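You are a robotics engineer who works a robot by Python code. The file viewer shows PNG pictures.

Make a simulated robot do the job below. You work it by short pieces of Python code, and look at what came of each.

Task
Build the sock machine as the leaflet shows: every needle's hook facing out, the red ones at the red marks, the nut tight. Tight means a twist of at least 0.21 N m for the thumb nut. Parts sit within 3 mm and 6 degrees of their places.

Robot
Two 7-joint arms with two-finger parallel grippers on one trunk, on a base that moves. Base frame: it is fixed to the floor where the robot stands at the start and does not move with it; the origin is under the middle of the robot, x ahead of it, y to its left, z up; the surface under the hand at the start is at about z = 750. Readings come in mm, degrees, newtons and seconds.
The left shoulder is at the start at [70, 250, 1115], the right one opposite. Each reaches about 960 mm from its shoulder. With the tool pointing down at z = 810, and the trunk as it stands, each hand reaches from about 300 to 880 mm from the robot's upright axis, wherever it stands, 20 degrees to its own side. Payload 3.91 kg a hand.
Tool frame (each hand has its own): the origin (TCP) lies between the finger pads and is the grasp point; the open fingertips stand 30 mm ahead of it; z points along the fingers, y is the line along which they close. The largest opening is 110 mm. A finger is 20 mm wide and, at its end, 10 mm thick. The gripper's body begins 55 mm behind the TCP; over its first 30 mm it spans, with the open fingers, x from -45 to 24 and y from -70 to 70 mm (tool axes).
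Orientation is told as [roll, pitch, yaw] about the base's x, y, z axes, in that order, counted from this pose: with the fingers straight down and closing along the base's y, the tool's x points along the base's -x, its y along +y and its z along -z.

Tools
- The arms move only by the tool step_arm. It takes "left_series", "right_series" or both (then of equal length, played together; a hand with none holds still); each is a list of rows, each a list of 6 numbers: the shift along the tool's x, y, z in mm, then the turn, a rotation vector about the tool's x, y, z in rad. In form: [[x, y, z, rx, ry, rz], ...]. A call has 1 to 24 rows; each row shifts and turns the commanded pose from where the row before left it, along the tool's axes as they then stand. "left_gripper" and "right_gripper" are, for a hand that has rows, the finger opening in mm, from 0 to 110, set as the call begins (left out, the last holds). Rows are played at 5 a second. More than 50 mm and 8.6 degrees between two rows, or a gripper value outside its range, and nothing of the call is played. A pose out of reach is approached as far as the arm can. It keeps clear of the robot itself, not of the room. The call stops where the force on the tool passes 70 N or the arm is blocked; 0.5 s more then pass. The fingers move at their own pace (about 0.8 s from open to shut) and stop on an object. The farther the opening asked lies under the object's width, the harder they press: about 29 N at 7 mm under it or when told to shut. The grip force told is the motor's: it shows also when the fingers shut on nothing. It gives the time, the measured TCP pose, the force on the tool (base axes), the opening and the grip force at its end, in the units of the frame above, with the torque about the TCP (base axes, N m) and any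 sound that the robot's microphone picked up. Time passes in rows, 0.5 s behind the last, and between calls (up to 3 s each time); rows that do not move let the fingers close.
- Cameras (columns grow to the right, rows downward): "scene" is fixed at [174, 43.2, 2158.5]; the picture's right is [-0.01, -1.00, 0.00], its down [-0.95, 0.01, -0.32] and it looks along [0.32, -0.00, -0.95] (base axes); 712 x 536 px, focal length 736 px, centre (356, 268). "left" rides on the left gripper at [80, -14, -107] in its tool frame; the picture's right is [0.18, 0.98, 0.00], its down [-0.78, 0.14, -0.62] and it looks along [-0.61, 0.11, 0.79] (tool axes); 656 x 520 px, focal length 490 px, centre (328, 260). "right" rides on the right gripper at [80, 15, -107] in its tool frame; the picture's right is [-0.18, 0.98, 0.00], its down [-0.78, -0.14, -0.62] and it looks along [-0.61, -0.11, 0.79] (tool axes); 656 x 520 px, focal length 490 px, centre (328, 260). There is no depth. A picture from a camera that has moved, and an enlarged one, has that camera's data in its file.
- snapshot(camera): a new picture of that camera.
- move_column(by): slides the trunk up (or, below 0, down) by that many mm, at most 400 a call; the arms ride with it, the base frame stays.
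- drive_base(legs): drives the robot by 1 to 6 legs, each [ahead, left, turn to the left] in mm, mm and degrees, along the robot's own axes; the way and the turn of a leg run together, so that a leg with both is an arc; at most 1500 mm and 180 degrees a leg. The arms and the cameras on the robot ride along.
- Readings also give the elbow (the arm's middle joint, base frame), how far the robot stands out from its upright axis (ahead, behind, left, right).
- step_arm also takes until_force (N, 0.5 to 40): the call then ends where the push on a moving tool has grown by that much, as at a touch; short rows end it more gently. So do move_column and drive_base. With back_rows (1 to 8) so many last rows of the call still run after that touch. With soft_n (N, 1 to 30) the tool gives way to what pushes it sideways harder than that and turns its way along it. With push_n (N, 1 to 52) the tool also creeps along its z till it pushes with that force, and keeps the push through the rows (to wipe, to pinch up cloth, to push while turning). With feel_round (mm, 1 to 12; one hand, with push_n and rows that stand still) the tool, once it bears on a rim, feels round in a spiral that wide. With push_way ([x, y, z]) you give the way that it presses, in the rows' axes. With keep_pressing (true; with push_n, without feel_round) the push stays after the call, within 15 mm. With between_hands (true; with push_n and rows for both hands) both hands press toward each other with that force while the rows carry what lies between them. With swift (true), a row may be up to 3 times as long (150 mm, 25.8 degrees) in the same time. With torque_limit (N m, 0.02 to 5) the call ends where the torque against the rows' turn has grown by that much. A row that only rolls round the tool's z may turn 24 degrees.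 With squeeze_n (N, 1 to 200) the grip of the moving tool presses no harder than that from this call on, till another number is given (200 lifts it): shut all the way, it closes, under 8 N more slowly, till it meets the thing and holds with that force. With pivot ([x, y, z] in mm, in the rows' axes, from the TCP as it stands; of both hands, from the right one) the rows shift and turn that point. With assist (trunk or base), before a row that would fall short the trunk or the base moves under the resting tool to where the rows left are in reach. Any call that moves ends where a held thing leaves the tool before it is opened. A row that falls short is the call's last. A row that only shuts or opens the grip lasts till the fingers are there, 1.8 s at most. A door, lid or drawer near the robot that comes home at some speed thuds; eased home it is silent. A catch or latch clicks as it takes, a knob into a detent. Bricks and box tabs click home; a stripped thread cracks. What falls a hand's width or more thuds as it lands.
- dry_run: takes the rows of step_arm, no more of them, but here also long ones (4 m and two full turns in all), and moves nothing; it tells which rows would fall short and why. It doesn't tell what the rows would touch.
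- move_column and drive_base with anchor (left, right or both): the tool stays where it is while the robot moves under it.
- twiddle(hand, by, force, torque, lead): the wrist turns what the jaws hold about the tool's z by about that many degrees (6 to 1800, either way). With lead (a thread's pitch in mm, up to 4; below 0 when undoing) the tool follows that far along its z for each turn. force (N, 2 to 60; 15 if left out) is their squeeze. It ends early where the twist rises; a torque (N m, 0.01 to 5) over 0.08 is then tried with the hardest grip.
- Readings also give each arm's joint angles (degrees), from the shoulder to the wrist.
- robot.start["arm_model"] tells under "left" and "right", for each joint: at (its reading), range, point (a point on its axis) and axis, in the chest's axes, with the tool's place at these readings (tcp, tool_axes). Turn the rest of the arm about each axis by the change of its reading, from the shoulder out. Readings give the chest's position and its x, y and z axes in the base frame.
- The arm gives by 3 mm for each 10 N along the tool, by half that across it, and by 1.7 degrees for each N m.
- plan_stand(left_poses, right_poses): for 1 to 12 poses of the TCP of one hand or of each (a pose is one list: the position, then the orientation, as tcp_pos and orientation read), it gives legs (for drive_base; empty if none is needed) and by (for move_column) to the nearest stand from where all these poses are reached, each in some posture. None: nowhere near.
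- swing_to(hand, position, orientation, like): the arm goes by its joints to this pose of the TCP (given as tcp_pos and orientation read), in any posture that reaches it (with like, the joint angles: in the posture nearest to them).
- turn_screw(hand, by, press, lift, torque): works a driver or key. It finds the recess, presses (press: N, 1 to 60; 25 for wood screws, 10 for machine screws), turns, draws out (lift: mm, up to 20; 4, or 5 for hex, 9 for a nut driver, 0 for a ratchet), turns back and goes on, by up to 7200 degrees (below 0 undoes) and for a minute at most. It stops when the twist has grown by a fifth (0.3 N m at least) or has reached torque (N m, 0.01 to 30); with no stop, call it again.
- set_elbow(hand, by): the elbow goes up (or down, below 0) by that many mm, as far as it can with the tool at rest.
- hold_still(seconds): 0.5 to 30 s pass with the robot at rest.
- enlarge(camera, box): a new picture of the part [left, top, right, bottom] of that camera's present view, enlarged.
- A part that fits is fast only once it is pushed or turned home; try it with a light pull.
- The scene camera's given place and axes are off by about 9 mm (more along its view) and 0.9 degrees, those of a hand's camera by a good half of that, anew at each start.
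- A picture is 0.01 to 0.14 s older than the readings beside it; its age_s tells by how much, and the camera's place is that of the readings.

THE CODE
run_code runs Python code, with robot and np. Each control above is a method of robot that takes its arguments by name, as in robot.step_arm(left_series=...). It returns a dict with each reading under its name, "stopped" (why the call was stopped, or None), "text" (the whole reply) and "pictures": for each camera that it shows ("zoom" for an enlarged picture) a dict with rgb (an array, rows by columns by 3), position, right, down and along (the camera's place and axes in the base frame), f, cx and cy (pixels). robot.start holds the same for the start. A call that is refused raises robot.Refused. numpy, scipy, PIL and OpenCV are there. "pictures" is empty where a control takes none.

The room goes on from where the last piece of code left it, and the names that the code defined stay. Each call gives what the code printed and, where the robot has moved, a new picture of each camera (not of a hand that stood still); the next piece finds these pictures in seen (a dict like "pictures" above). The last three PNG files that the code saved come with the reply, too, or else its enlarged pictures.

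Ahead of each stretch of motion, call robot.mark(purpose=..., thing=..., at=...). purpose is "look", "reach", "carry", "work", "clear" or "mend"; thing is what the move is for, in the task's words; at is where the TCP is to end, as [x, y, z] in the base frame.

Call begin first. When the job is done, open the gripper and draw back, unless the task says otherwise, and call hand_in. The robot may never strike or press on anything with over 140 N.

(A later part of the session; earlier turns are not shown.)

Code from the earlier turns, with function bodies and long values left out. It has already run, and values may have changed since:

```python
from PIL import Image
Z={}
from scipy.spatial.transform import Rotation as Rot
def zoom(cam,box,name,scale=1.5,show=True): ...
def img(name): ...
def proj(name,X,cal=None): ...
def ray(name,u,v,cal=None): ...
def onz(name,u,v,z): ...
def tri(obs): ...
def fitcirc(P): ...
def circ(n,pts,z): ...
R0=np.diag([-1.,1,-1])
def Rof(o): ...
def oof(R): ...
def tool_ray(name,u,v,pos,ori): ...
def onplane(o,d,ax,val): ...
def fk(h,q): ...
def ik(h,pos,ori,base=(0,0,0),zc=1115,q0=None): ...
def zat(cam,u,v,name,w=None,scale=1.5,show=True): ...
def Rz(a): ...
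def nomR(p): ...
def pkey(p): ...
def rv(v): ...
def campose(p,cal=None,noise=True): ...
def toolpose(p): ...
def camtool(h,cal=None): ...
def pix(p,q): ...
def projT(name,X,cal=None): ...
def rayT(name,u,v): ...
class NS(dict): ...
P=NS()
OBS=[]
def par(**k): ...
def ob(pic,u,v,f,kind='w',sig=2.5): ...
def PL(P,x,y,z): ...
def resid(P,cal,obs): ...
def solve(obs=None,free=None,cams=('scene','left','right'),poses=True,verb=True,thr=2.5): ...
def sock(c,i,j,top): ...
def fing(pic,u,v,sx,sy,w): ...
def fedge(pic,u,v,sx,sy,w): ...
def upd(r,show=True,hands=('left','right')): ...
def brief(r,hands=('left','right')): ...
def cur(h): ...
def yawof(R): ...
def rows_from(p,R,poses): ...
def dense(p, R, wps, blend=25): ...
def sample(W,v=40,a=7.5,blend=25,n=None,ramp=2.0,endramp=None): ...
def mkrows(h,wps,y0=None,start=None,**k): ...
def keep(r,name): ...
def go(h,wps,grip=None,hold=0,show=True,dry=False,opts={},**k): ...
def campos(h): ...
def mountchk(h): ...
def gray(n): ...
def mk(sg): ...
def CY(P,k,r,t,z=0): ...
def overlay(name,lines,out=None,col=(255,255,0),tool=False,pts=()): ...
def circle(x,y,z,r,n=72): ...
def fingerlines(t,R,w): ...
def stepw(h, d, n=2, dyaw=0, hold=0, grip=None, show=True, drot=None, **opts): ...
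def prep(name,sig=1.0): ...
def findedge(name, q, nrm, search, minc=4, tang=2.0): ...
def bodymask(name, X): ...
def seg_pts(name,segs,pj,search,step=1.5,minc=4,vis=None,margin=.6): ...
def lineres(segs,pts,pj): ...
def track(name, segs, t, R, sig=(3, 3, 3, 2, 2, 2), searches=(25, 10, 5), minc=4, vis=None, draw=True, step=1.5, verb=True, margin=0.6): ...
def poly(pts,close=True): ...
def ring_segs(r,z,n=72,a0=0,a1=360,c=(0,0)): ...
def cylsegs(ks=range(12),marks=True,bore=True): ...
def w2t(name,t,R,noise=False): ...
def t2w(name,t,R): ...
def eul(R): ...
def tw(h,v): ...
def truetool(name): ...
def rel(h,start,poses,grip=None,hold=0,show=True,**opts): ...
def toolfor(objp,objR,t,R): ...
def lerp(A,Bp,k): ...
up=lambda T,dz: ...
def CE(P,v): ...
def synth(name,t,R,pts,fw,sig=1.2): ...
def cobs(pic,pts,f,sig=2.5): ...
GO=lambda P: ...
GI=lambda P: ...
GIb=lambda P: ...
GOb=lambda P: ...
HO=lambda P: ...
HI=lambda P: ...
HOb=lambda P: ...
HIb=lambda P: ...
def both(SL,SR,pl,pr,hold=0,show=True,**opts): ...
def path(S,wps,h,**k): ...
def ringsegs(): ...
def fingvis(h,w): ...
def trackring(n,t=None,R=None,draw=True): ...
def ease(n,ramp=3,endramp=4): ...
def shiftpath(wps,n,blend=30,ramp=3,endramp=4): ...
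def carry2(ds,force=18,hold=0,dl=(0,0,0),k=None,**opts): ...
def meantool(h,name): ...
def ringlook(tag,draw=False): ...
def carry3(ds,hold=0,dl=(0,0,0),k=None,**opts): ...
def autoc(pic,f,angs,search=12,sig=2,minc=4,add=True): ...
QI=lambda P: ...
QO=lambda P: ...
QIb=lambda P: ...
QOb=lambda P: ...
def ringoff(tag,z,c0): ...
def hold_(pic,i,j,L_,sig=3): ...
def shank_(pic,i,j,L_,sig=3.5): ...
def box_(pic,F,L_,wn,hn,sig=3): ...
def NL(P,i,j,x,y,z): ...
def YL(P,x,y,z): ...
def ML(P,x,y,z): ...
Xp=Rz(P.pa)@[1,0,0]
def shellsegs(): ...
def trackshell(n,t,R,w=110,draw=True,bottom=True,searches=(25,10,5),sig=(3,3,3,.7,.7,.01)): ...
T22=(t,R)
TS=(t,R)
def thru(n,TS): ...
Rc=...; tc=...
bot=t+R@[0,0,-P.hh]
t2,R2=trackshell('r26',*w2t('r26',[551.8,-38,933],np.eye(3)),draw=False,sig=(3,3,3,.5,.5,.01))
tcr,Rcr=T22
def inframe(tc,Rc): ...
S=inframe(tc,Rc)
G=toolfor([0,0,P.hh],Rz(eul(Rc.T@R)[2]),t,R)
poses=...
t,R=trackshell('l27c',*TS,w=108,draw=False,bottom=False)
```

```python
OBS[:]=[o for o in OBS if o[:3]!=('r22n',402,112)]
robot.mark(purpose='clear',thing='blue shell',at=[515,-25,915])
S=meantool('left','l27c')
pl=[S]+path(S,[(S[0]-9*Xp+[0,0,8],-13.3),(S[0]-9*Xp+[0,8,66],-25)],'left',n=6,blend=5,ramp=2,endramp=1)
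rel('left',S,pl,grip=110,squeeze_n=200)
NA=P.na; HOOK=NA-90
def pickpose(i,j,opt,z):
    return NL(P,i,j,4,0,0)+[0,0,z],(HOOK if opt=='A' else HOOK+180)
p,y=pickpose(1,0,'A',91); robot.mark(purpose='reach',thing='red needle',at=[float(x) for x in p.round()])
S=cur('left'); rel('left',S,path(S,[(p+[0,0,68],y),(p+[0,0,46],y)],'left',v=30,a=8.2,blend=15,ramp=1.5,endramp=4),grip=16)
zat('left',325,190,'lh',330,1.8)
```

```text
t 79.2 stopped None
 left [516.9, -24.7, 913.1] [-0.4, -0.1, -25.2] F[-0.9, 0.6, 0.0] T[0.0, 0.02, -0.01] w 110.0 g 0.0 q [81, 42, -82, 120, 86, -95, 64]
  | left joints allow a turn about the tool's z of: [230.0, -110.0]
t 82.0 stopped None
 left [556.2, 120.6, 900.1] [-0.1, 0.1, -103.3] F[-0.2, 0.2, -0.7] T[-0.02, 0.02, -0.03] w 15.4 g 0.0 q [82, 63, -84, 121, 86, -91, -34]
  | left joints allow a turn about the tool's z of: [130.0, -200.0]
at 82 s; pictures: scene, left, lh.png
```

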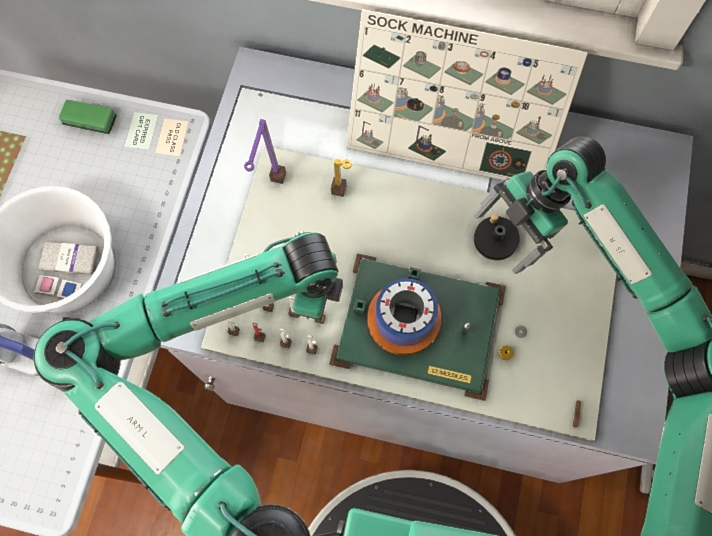

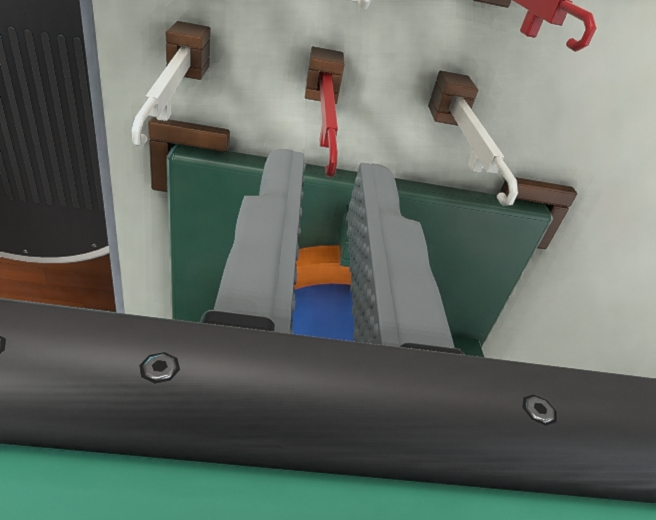

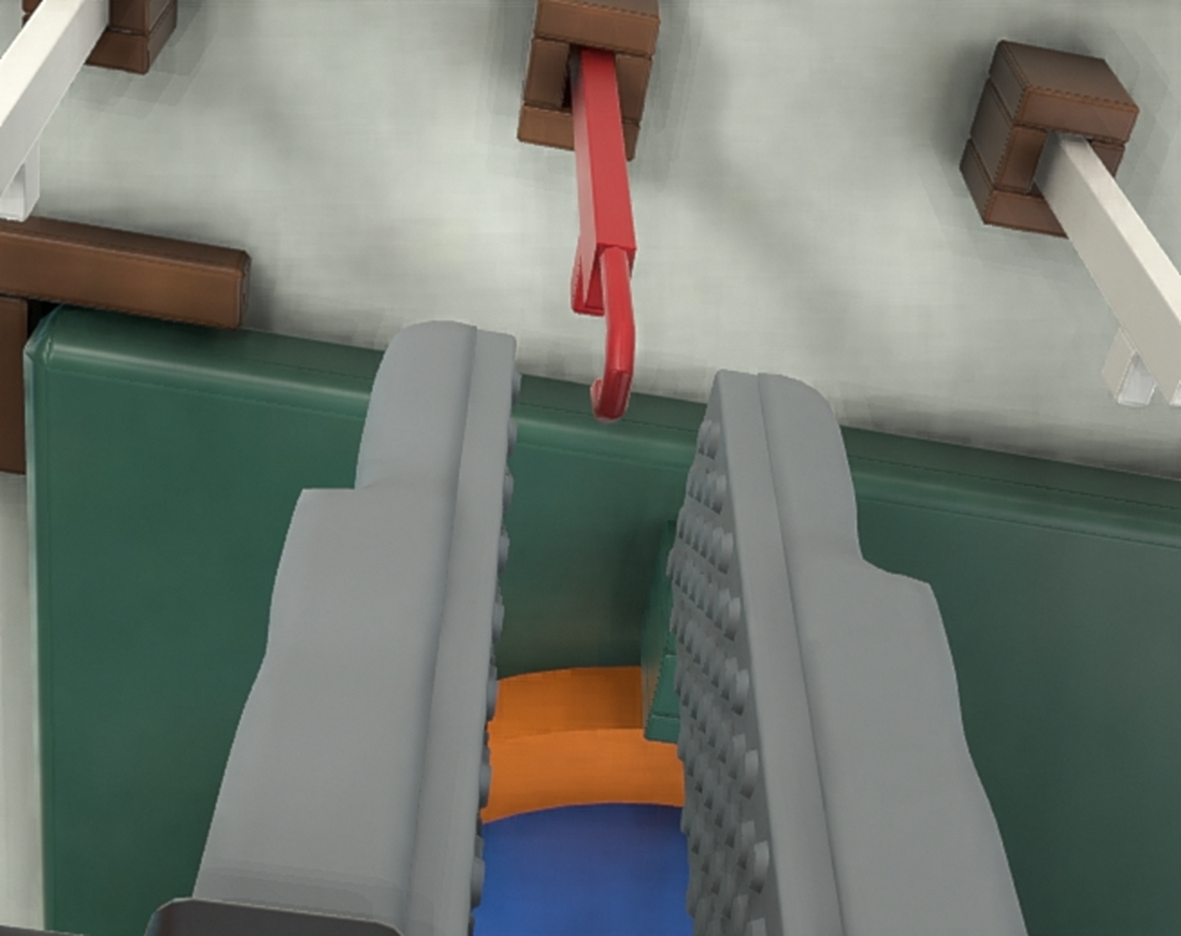

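```python
lib4=r'''
def boxsil(c,h,R,o,sil_only=True):
    # edges of a box (centre c, half sizes h, axes R) that a camera at o sees
    c=np.array(c,float); q=R.T@(o-c); front={(a,s):s*q[a]>h[a] for a in range(3) for s in(1,-1)}; S=[]
    for a in range(3):
        b,d=(a+1)%3,(a+2)%3
        for sb in(1,-1):
            for sd in(1,-1):
                f1,f2=front[(b,sb)],front[(d,sd)]
                if (f1!=f2) or (f1 and f2 and not sil_only):
                    v=np.zeros(3); v[b]=sb*h[b]; v[d]=sd*h[d]; e=np.zeros(3); e[a]=h[a]; S.append((c+R@(v-e),c+R@(v+e)))
    return S
def hits(o,X,boxes):
    for c,h,R in boxes:
        a=R.T@(o-c); d=R.T@(X-o); d=np.where(abs(d)<1e-9,1e-9,d); t1=(-np.array(h)-a)/d; t2=(np.array(h)-a)/d
        lo=np.minimum(t1,t2).max(); hi=np.maximum(t1,t2).min()
        if lo<hi and lo<.995 and hi>0: return True
    return False
def fingboxes(w,m=1.0):
    I=np.eye(3); B=[]
    for s in(1,-1):
        B.append((np.array([0,s*(w/2+5.6),16.5]),(10+m,5.6+m,13.5+m),I)); B.append((np.array([0,s*(w/2+8),-26]),(10+m,8+m,29+m),I))
    return B
INHOLD={(i,j) for i in range(3) for j in range(4)}
def locate_holders(n,w,draw=True,c0=None):
    # returns the true tool pose, from the holders' outlines
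    a,B=toolpose(Z[n]); ct,_=camtool('left'); o=a+B@ct; Rg=Rz(P.na); S=[]; occ=[]
    c0=a*[1,1,0]+[0,0,P.zb]
    for i in range(3):
        for j in range(4):
            c=NL(P,i,j,0,0,P.hZ/2); q=projT(n,B.T@(c-a)); H,W=Z[n]['rgb'].shape[:2]
            if (i,j) in INHOLD: occ.append((NL(P,i,j,2,0,0)+[0,0,60]+Rg@[1.5,0,0]-c0,(5,10,42),Rg))
            if -50<q[0]<W*Z[n]['s']+50 and -50<q[1]<H*Z[n]['s']+50: S+=[(p-c0,q-c0) for p,q in boxsil(c,(P.hY,P.hX,P.hZ/2),Rg,o)]
    fb=fingboxes(w)
    vis=lambda Xo,X: not hits(o-c0,Xo,occ) and not hits(ct,X,fb)
    t,R=track(n,S,*w2t(n,c0,np.eye(3)),sig=(1.2,1.2,1.2,.12,.12,.2),searches=(14,7,4),vis=vis,draw=draw,minc=5,step=1.2,margin=1.5)
    return c0-R.T@t,R.T
'''
open('lib4.py','w').write(lib4); exec(lib4)
zat('left',325,110,'lh',380,1.8,show=False); S=locate_holders('lh',15.4); print(S[0],oof(S[1]),toolpose(Z['lh'])[0],cur('left')[0],pickpose(1,0,'A',91))
```

```text
lh edge pts 162 inl 158 med 0.24 dx [-1.81  0.25  1.13  0.04 -0.01 -0.  ]
[556.04 120.24 901.14] [  -0.11   -0.02 -103.25] [555.96 118.42 900.01] [556.2 120.6 900.1] (array([553.99, 119.38, 853.95]), np.float64(-103.26261956545757))
at 82 s; pictures: lh.png
```

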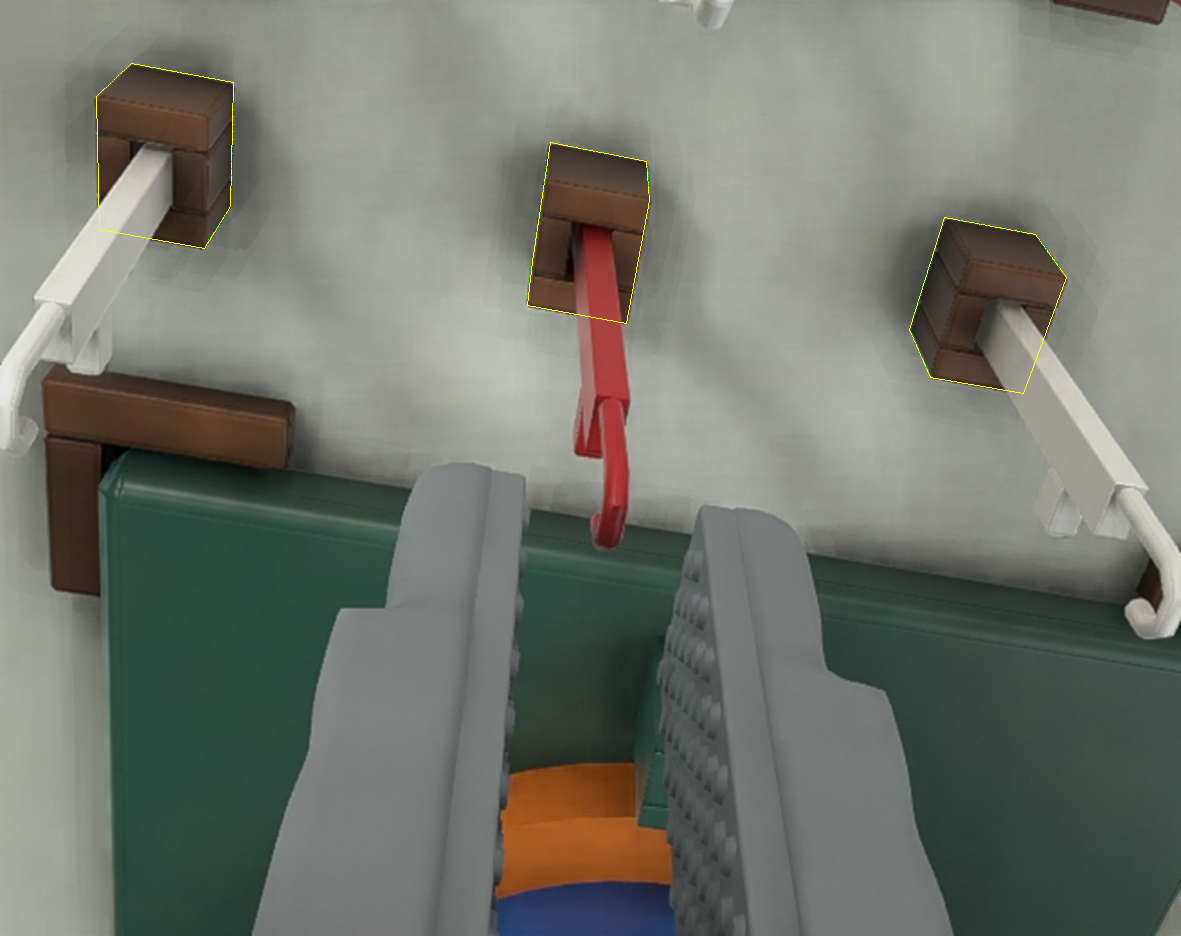

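```python
p,y=pickpose(1,0,'A',91); G=(p,Rof([0,0,y]))
def descend(S,G,n=6,k=3):
    u=ease(n,1.5,3); out=[]
    for i in range(n):
        q,Q=lerp(S,G,min(1,(i+1)/k)); q=q.copy(); q[2]=S[0][2]+u[i]*(G[0][2]-S[0][2]); out.append((q,Q))
    return out
rel('left',S,descend(S,G))
zat('left',325,130,'lg',380,1.8,show=False); S=locate_holders('lg',15.4,draw=False); print(S[0]-p,oof(S[1])); img('lg').save('lg.png')
assert np.abs((S[0]-p)[:2]).max()<1.5
upd(robot.step_arm(left_series=[[0]*6]*1,left_gripper=0),hands=('left',))
zat('left',325,130,'lg2',380,1.8,show=False); S=locate_holders('lg2',4,draw=False); print(S[0]-p,oof(S[1])); SG=S; img('lg2').save('lg2.png')
```

```text
t 83.6 stopped None
 left [552.9, 119.5, 852.4] [-0.1, 0.1, -103.2] F[0.1, 0.3, 0.0] T[-0.02, -0.02, 0.01] w 15.4 g 0.0 q [77, 63, -86, 120, 81, -87, -34]
  | left joints allow a turn about the tool's z of: [130.0, -200.0]
lg edge pts 150 inl 136 med 0.23 dx [-0.3  -1.04  0.48  0.09  0.03  0.03]
[-0.98  0.56  0.24] [  -0.15    0.14 -103.23]
t 84.1 stopped None
 left [552.7, 119.2, 852.3] [0.3, 0.2, -103.1] F[-0.4, 0.0, 0.7] T[0.04, -0.03, -0.02] w 3.2 g 29.1 q [77, 63, -86, 121, 81, -87, -34]
  | left_mean force: [-0.03, 0.49, 0.23]
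  | right_mean force: [0.01, 0.28, 0.27]
  | left joints allow a turn about the tool's z of: [130.0, -200.0]
lg2 edge pts 149 inl 139 med 0.18 dx [ 0.31  0.59  0.41 -0.05  0.    0.03]
[-1.15  0.3   0.06] [   0.3     0.27 -103.21]
at 84 s; pictures: scene, left, lg.png, lg2.png
```

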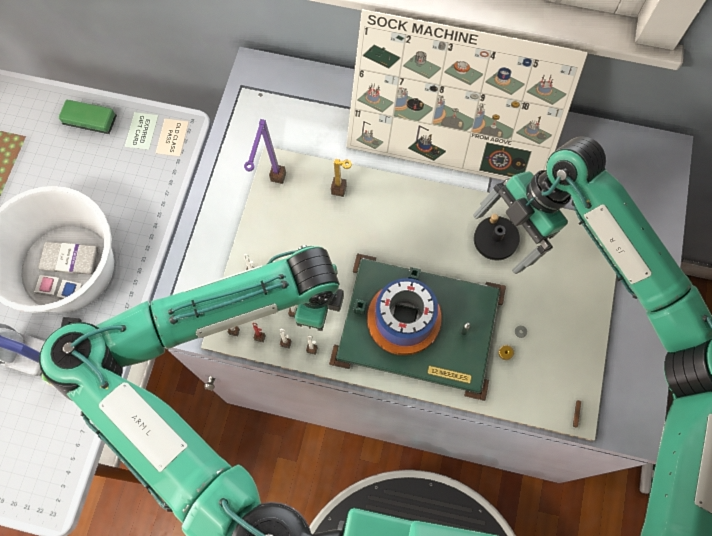

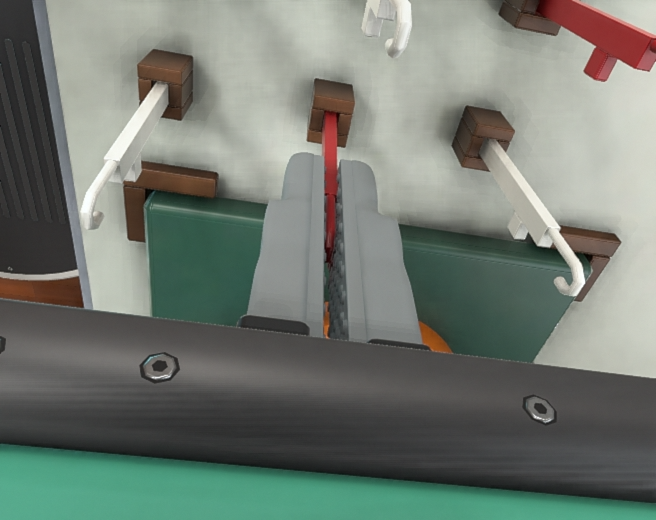

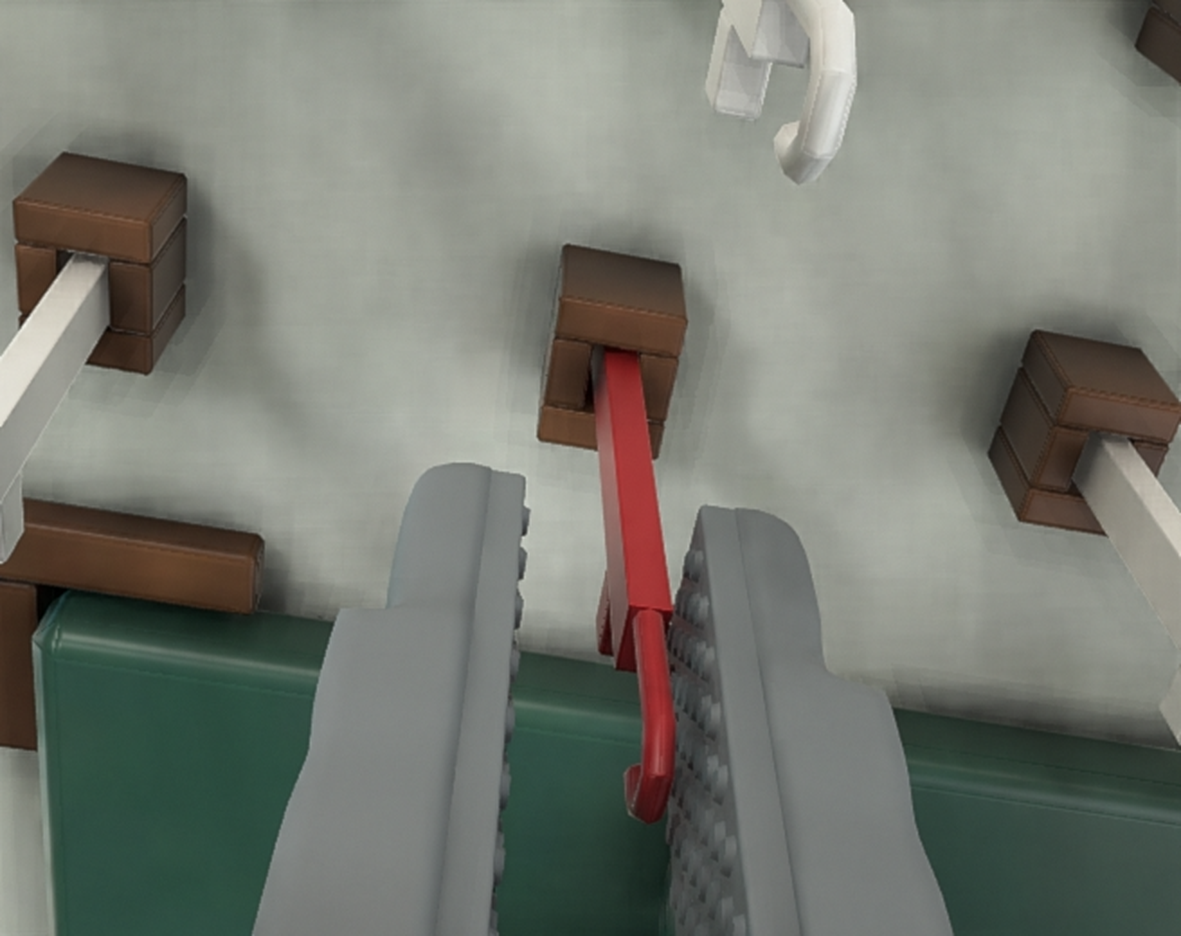

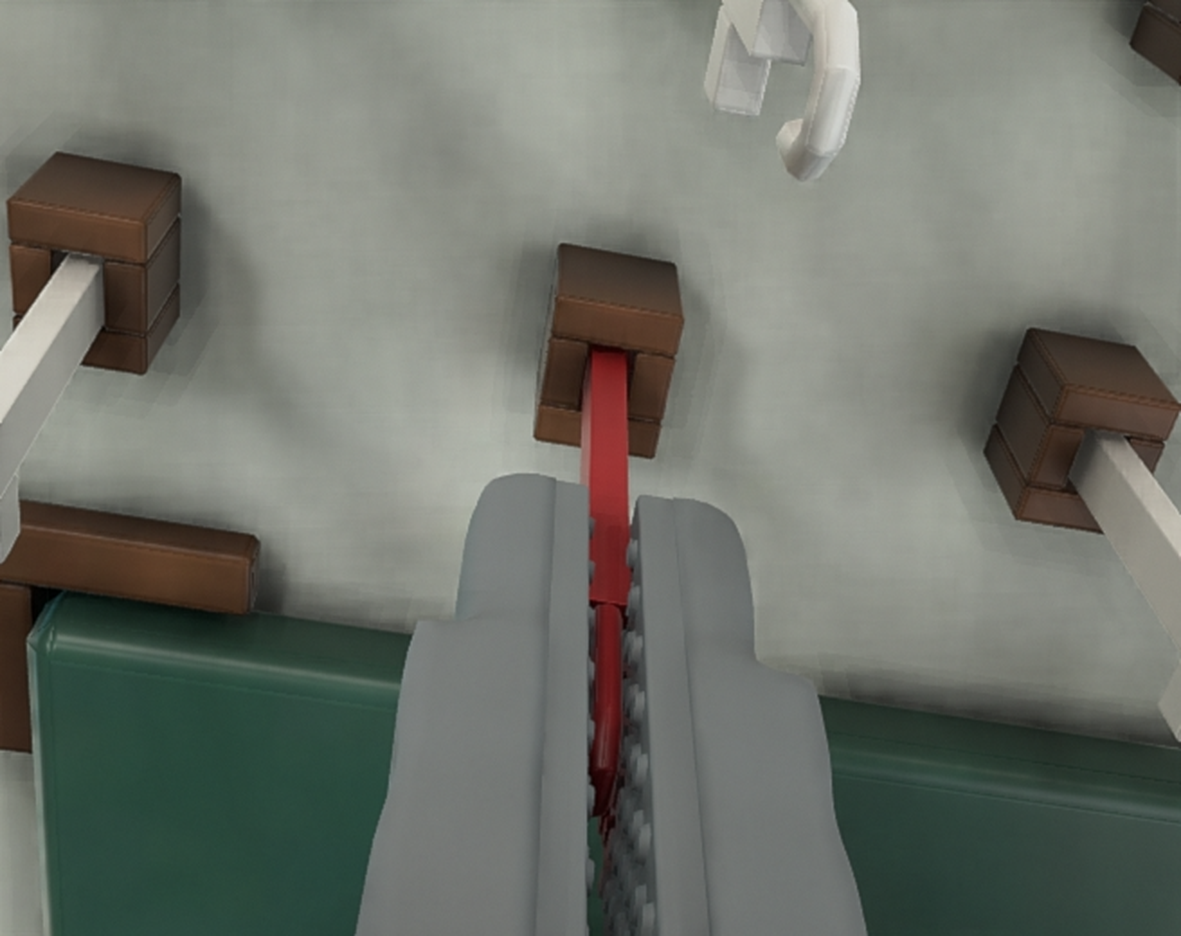

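```python
CT=P.pz+P.ch
def slotpose(k,r,z): return np.array([P.ex,P.ey,CT+z])+Rz(P.ea+30*k)@[r,0,0],Rz(P.ea+30*k)
def needle_in_tool(S,i,j,opt):
    t=S[1].T@(NL(P,i,j,0,0,0)-S[0]); R=S[1].T@Rz(HOOK)
    e=eul(R@(R0@Rz(0 if opt=='A' else 180)).T if False else R)
    Rn=R0@Rz(0 if opt=='A' else 180)
    d=Rot.from_matrix(R@Rn.T).as_rotvec(degrees=True); R=rv([0,d[1],0])@Rn; t[1]=0
    return t,R
TN=needle_in_tool(SG,1,0,'A'); print(TN[0],TN[1]); INHOLD.discard((1,0))
G=toolfor(*slotpose(9,44.8,5),*TN); o=oof(G[1]); print(G[0],o)
robot.mark(purpose='carry',thing='red needle',at=[float(x) for x in (G[0]-[0,0,59]).round()])
S=(SG[0],Rof([0,0,HOOK]))
pl=[(S[0]+[0,0,z],S[1]) for z in(4,13,27)]
pl+=path(pl[-1],[(S[0]*[1,1,0]+[0,0,975],o[2]),(G[0]+[0,0,14],o[2],o[:2]),(G[0],o[2],o[:2])],'left',v=28,blend=[35,12],ramp=.8,endramp=5)
print(len(pl)); rel('left',S,pl)
zat('left',328,125,'ln',130,1.5); zat('left',325,110,'lc',420,1.8); zat('right',385,225,'rn',130,1.5)
```

```text
[ 3.54  0.   91.08] [[-1.  0.  0.]
 [ 0.  1.  0.]
 [-0.  0. -1.]]
[539.97 -86.76 961.34] [   0.      0.27 -102.95]
17
t 87.9 stopped None
 left [539.6, -87.6, 960.2] [0.1, 0.3, -103.2] F[0.3, -0.3, -0.4] T[0.0, 0.01, 0.01] w 3.2 g 29.2 q [88, 32, -81, 111, 91, -98, -12]
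  | left joints allow a turn about the tool's z of: [150.0, -180.0]
at 88 s; pictures: scene, left, ln.png, lc.png, rn.png
```

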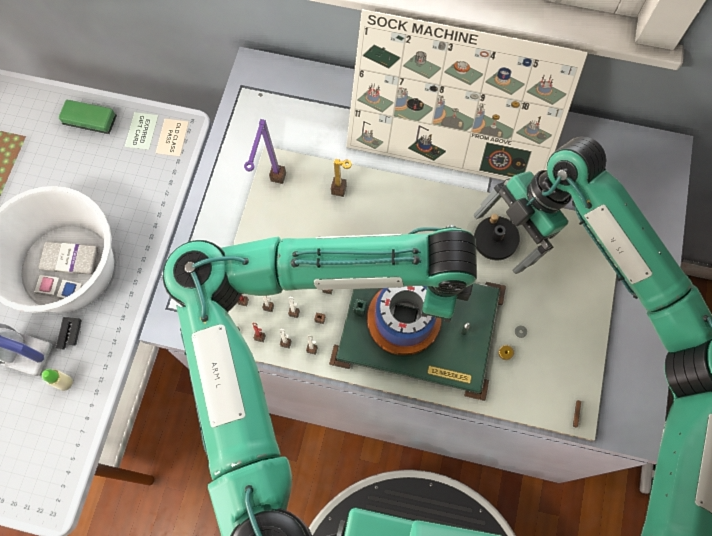

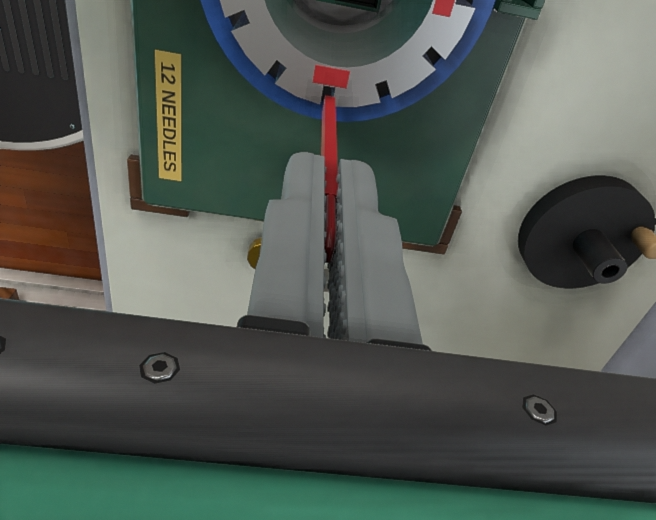

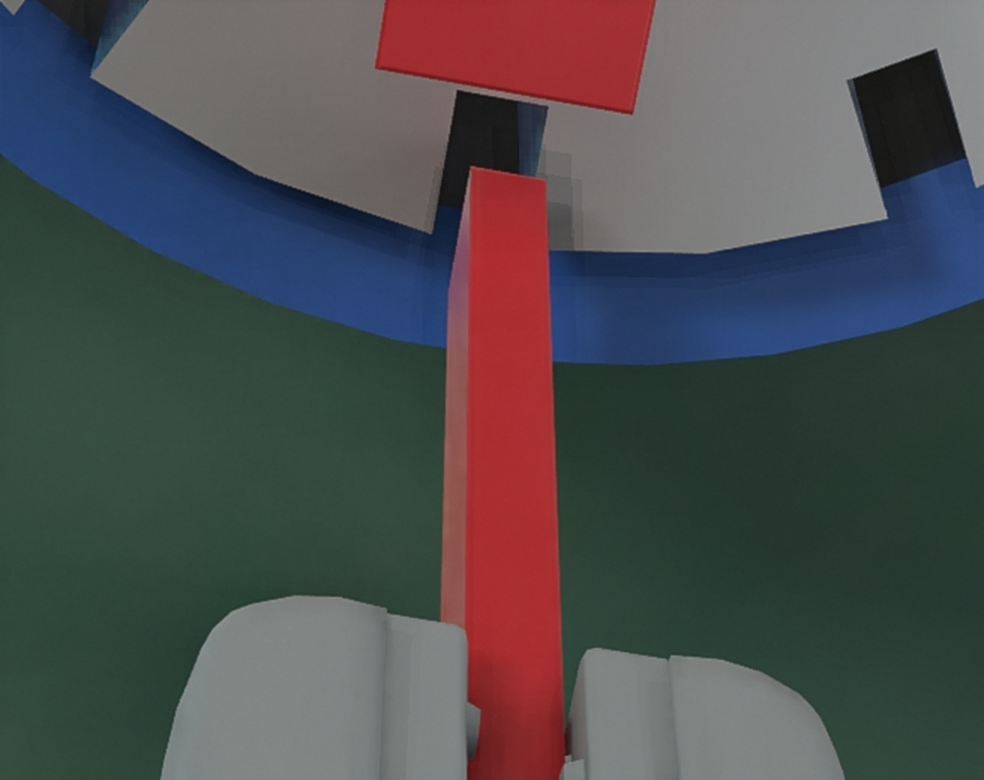

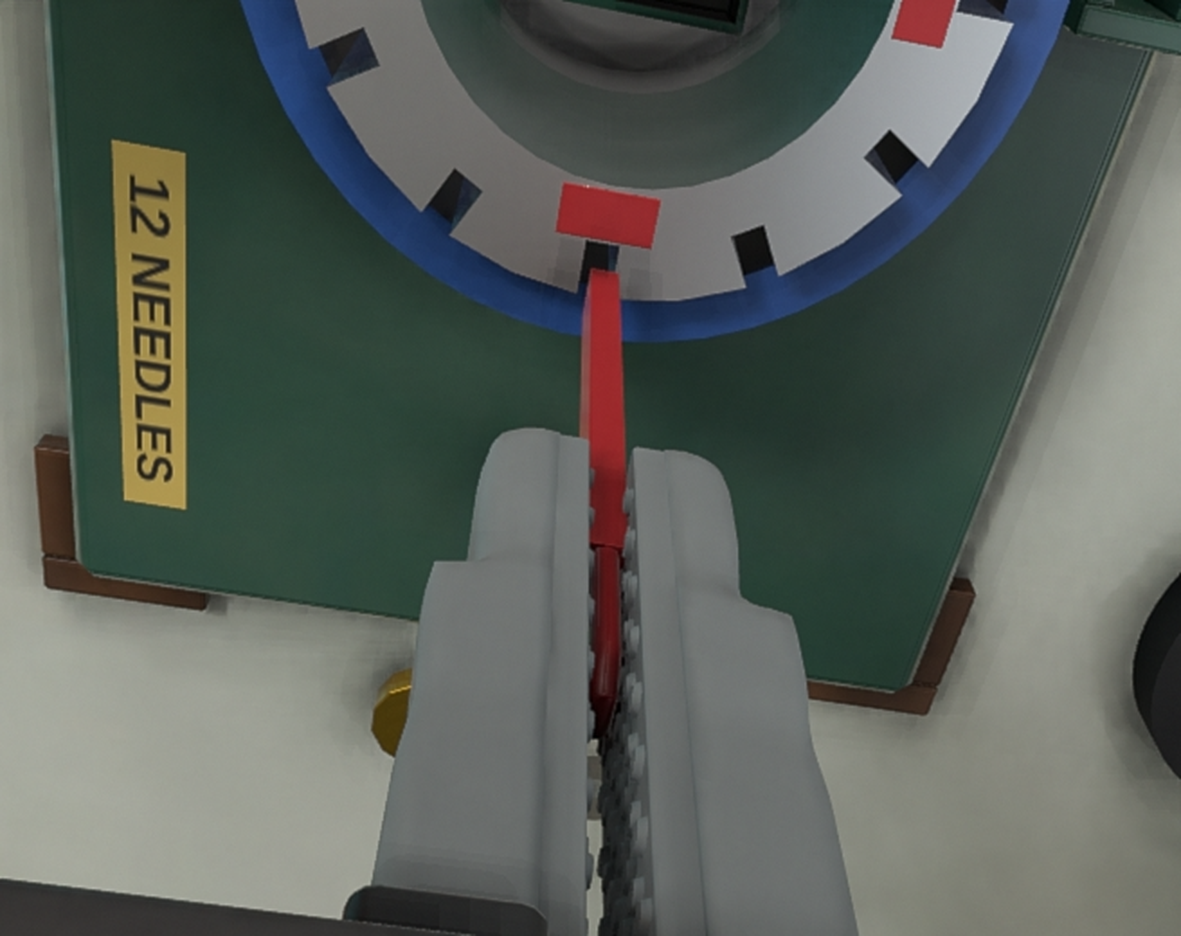

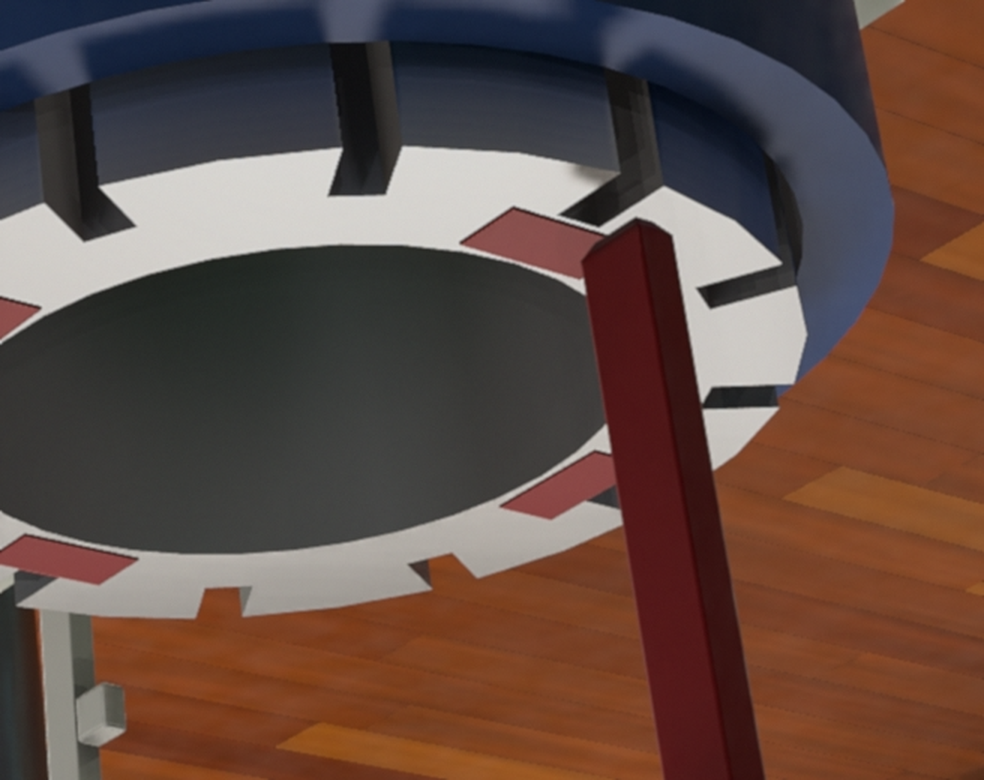

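```python
lib5=r'''
SEATED=set()
def needleboxes(t,R,m=.7):
    return [(t+R@[0,0,39],(3.5+m,2+m,39+m),R),(t+R@[6.8,0,61],(3.5+m,1.7+m,3.3+m),R),(t+R@[1.5,0,88],(5+m,1.3+m,11+m),R)]
def cyl_in_tool(n,held=None,w=4,draw=False,searches=(20,9,4),sig=(2,2,2,.12,.12,.5),t0=None,verb=True):
    h=Z[n]['cam']; ct,_=camtool(h); t,R=t0 or w2t(n,[P.ex,P.ey,P.pz+P.ch],Rz(P.ea)); occ=fingboxes(w if h=='left' else 110)
    if held is not None: occ+=needleboxes(*held)
    for k in SEATED: occ+=needleboxes(t+R@Rz(30*k)@[44.2,0,-54],R@Rz(30*k),1.5)
    return track(n,cylsegs(),t,R,sig=sig,searches=searches,vis=lambda Xo,X:not hits(ct,X,occ),draw=draw,minc=4,step=1.5,verb=verb)
def ray_c(n,u,v,TC):
    o,d=rayT(n,u,v); return TC[1].T@(o-TC[0]),TC[1].T@d
def tri2(rays):
    A=np.zeros((3,3));b=np.zeros(3)
    for o,d in rays: M=np.eye(3)-np.outer(d,d); A+=M;b+=M@o
    X=np.linalg.solve(A,b); return X,[round(float(np.linalg.norm(np.cross(X-o,d))),2) for o,d in rays]
'''
open('lib5.py','w').write(lib5); exec(lib5)
TC=cyl_in_tool('lc',TN); TC2=cyl_in_tool('ln',TN,t0=TC,sig=(.5,.5,.3,.05,.05,.2),searches=(10,5)); TR=cyl_in_tool('rn',sig=(2,2,1,.1,.1,.3))
print(t2w('lc',*TC)[0],t2w('rn',*TR)[0])
X,e=tri2([ray_c('ln',546,181,TC2),ray_c('rn',582,263,TR)]); Rk=Rz(270); print('corner in slot frame',Rk.T@X,e,' in needle frame',TN[1].T@(TC2[0]+TC2[1]@X-TN[0]))
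for u,v in[(471,166),(546,181)]:
    o,d=rayT('ln',u,v); o=TN[1].T@(o-TN[0]); d=TN[1].T@d; print(onplane(o,d,0,-3.5))
for u,v in[(468,600),(565,750),(448,290),(441,620)]:
    o,d=rayT('ln',u,v); o=TN[1].T@(o-TN[0]); d=TN[1].T@d; print(onplane(o,d,0,-3.5 if u>450 else 3.5))
for u,v in [(582,263),(640,224),(597,243),(637,218),(660,780),(722,780)]:
    o,d=ray_c('rn',u,v,TR); print(onplane(Rk.T@o,Rk.T@d,1,(Rk.T@X)[1]))
print('foot by left cam + grip model',Rk.T@TC2[1].T@(TN[0]-TC2[0]),eul(Rk.T@TC2[1].T@TN[1]))
Image.new('RGB',(8,8)).save('x.png')
```

```text
lc edge pts 140 inl 137 med 0.37 dx [-1.01  0.36  0.88  0.    0.03  0.2 ]
ln edge pts 40 inl 37 med 0.63 dx [-0.03 -0.08  0.34  0.01  0.01 -0.17]
rn edge pts 243 inl 238 med 0.32 dx [-1.13 -0.15  0.41  0.14 -0.11  0.26]
[551.02 -40.28 864.38] [550.42 -38.13 865.47]
corner in slot frame [42.17  2.57  5.64] [0.07, 0.07]  in needle frame [-3.18  2.19  1.2 ]
[-3.5  -1.82  1.72]
[-3.5   2.18  1.97]
[-3.5  -1.85 53.41]
[-3.5   2.01 65.26]
[ 3.5  -1.84  1.13]
[ 3.5  -1.89 41.  ]
[42.27  2.57  5.69]
[49.33  2.57  5.53]
[44.29  2.57  4.8 ]
[49.11  2.57  4.86]
[42.1   2.57 51.95]
[48.54  2.57 54.24]
foot by left cam + grip model [45.35  0.37  4.43] [ 0.12  0.07 -0.2 ]
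at 88 s; pictures: x.png
```

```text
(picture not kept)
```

```python
def insert(k,TC,TN,r=44.3,uf=5,dt=0):
    S=inframe(*TC); G=toolfor(Rz(30*k)@[r,dt,0],Rz(30*k),*TN); z0=(TC[1].T@(TN[0]-TC[0]))[2]
    zs=[z0-1,(z0-1+1)/2,.5,-1.5,-4.5,-8,-11.5]+list(np.arange(-16.5,-50,-5))+[-50.5,-53,-54.5,-56]
    poses=[up(G,z) for z in zs]; poses[0]=lerp(S,poses[0],.8)
    return rel('left',S,poses,until_force=uf)
TN=(TN[0]+TN[1]@[.3,.18,0],TN[1])
insert(9,TC2,TN)
zat('left',325,130,'lc2',420,1.5,show=False); TC=cyl_in_tool('lc2',TN); print('foot',Rz(270).T@TC[1].T@(TN[0]-TC[0])); img('lc2').save('lc2.png'); zat('right',385,250,'rn2',200,1.3)
```

```text
t 91.7 stopped None
 left [540.8, -85.5, 901.4] [0.2, 0.2, -102.7] F[0.2, 0.2, 2.9] T[-0.07, 0.0, -0.03] w 3.2 g 28.9 q [83, 33, -85, 111, 84, -93, -13]
  | left joints allow a turn about the tool's z of: [150.0, -190.0]
lc2 edge pts 169 inl 166 med 0.42 dx [-1.18 -0.37 -0.53 -0.   -0.05  0.18]
foot [ 43.64   0.61 -54.8 ]
at 92 s; pictures: scene, left, lc2.png, rn2.png
```

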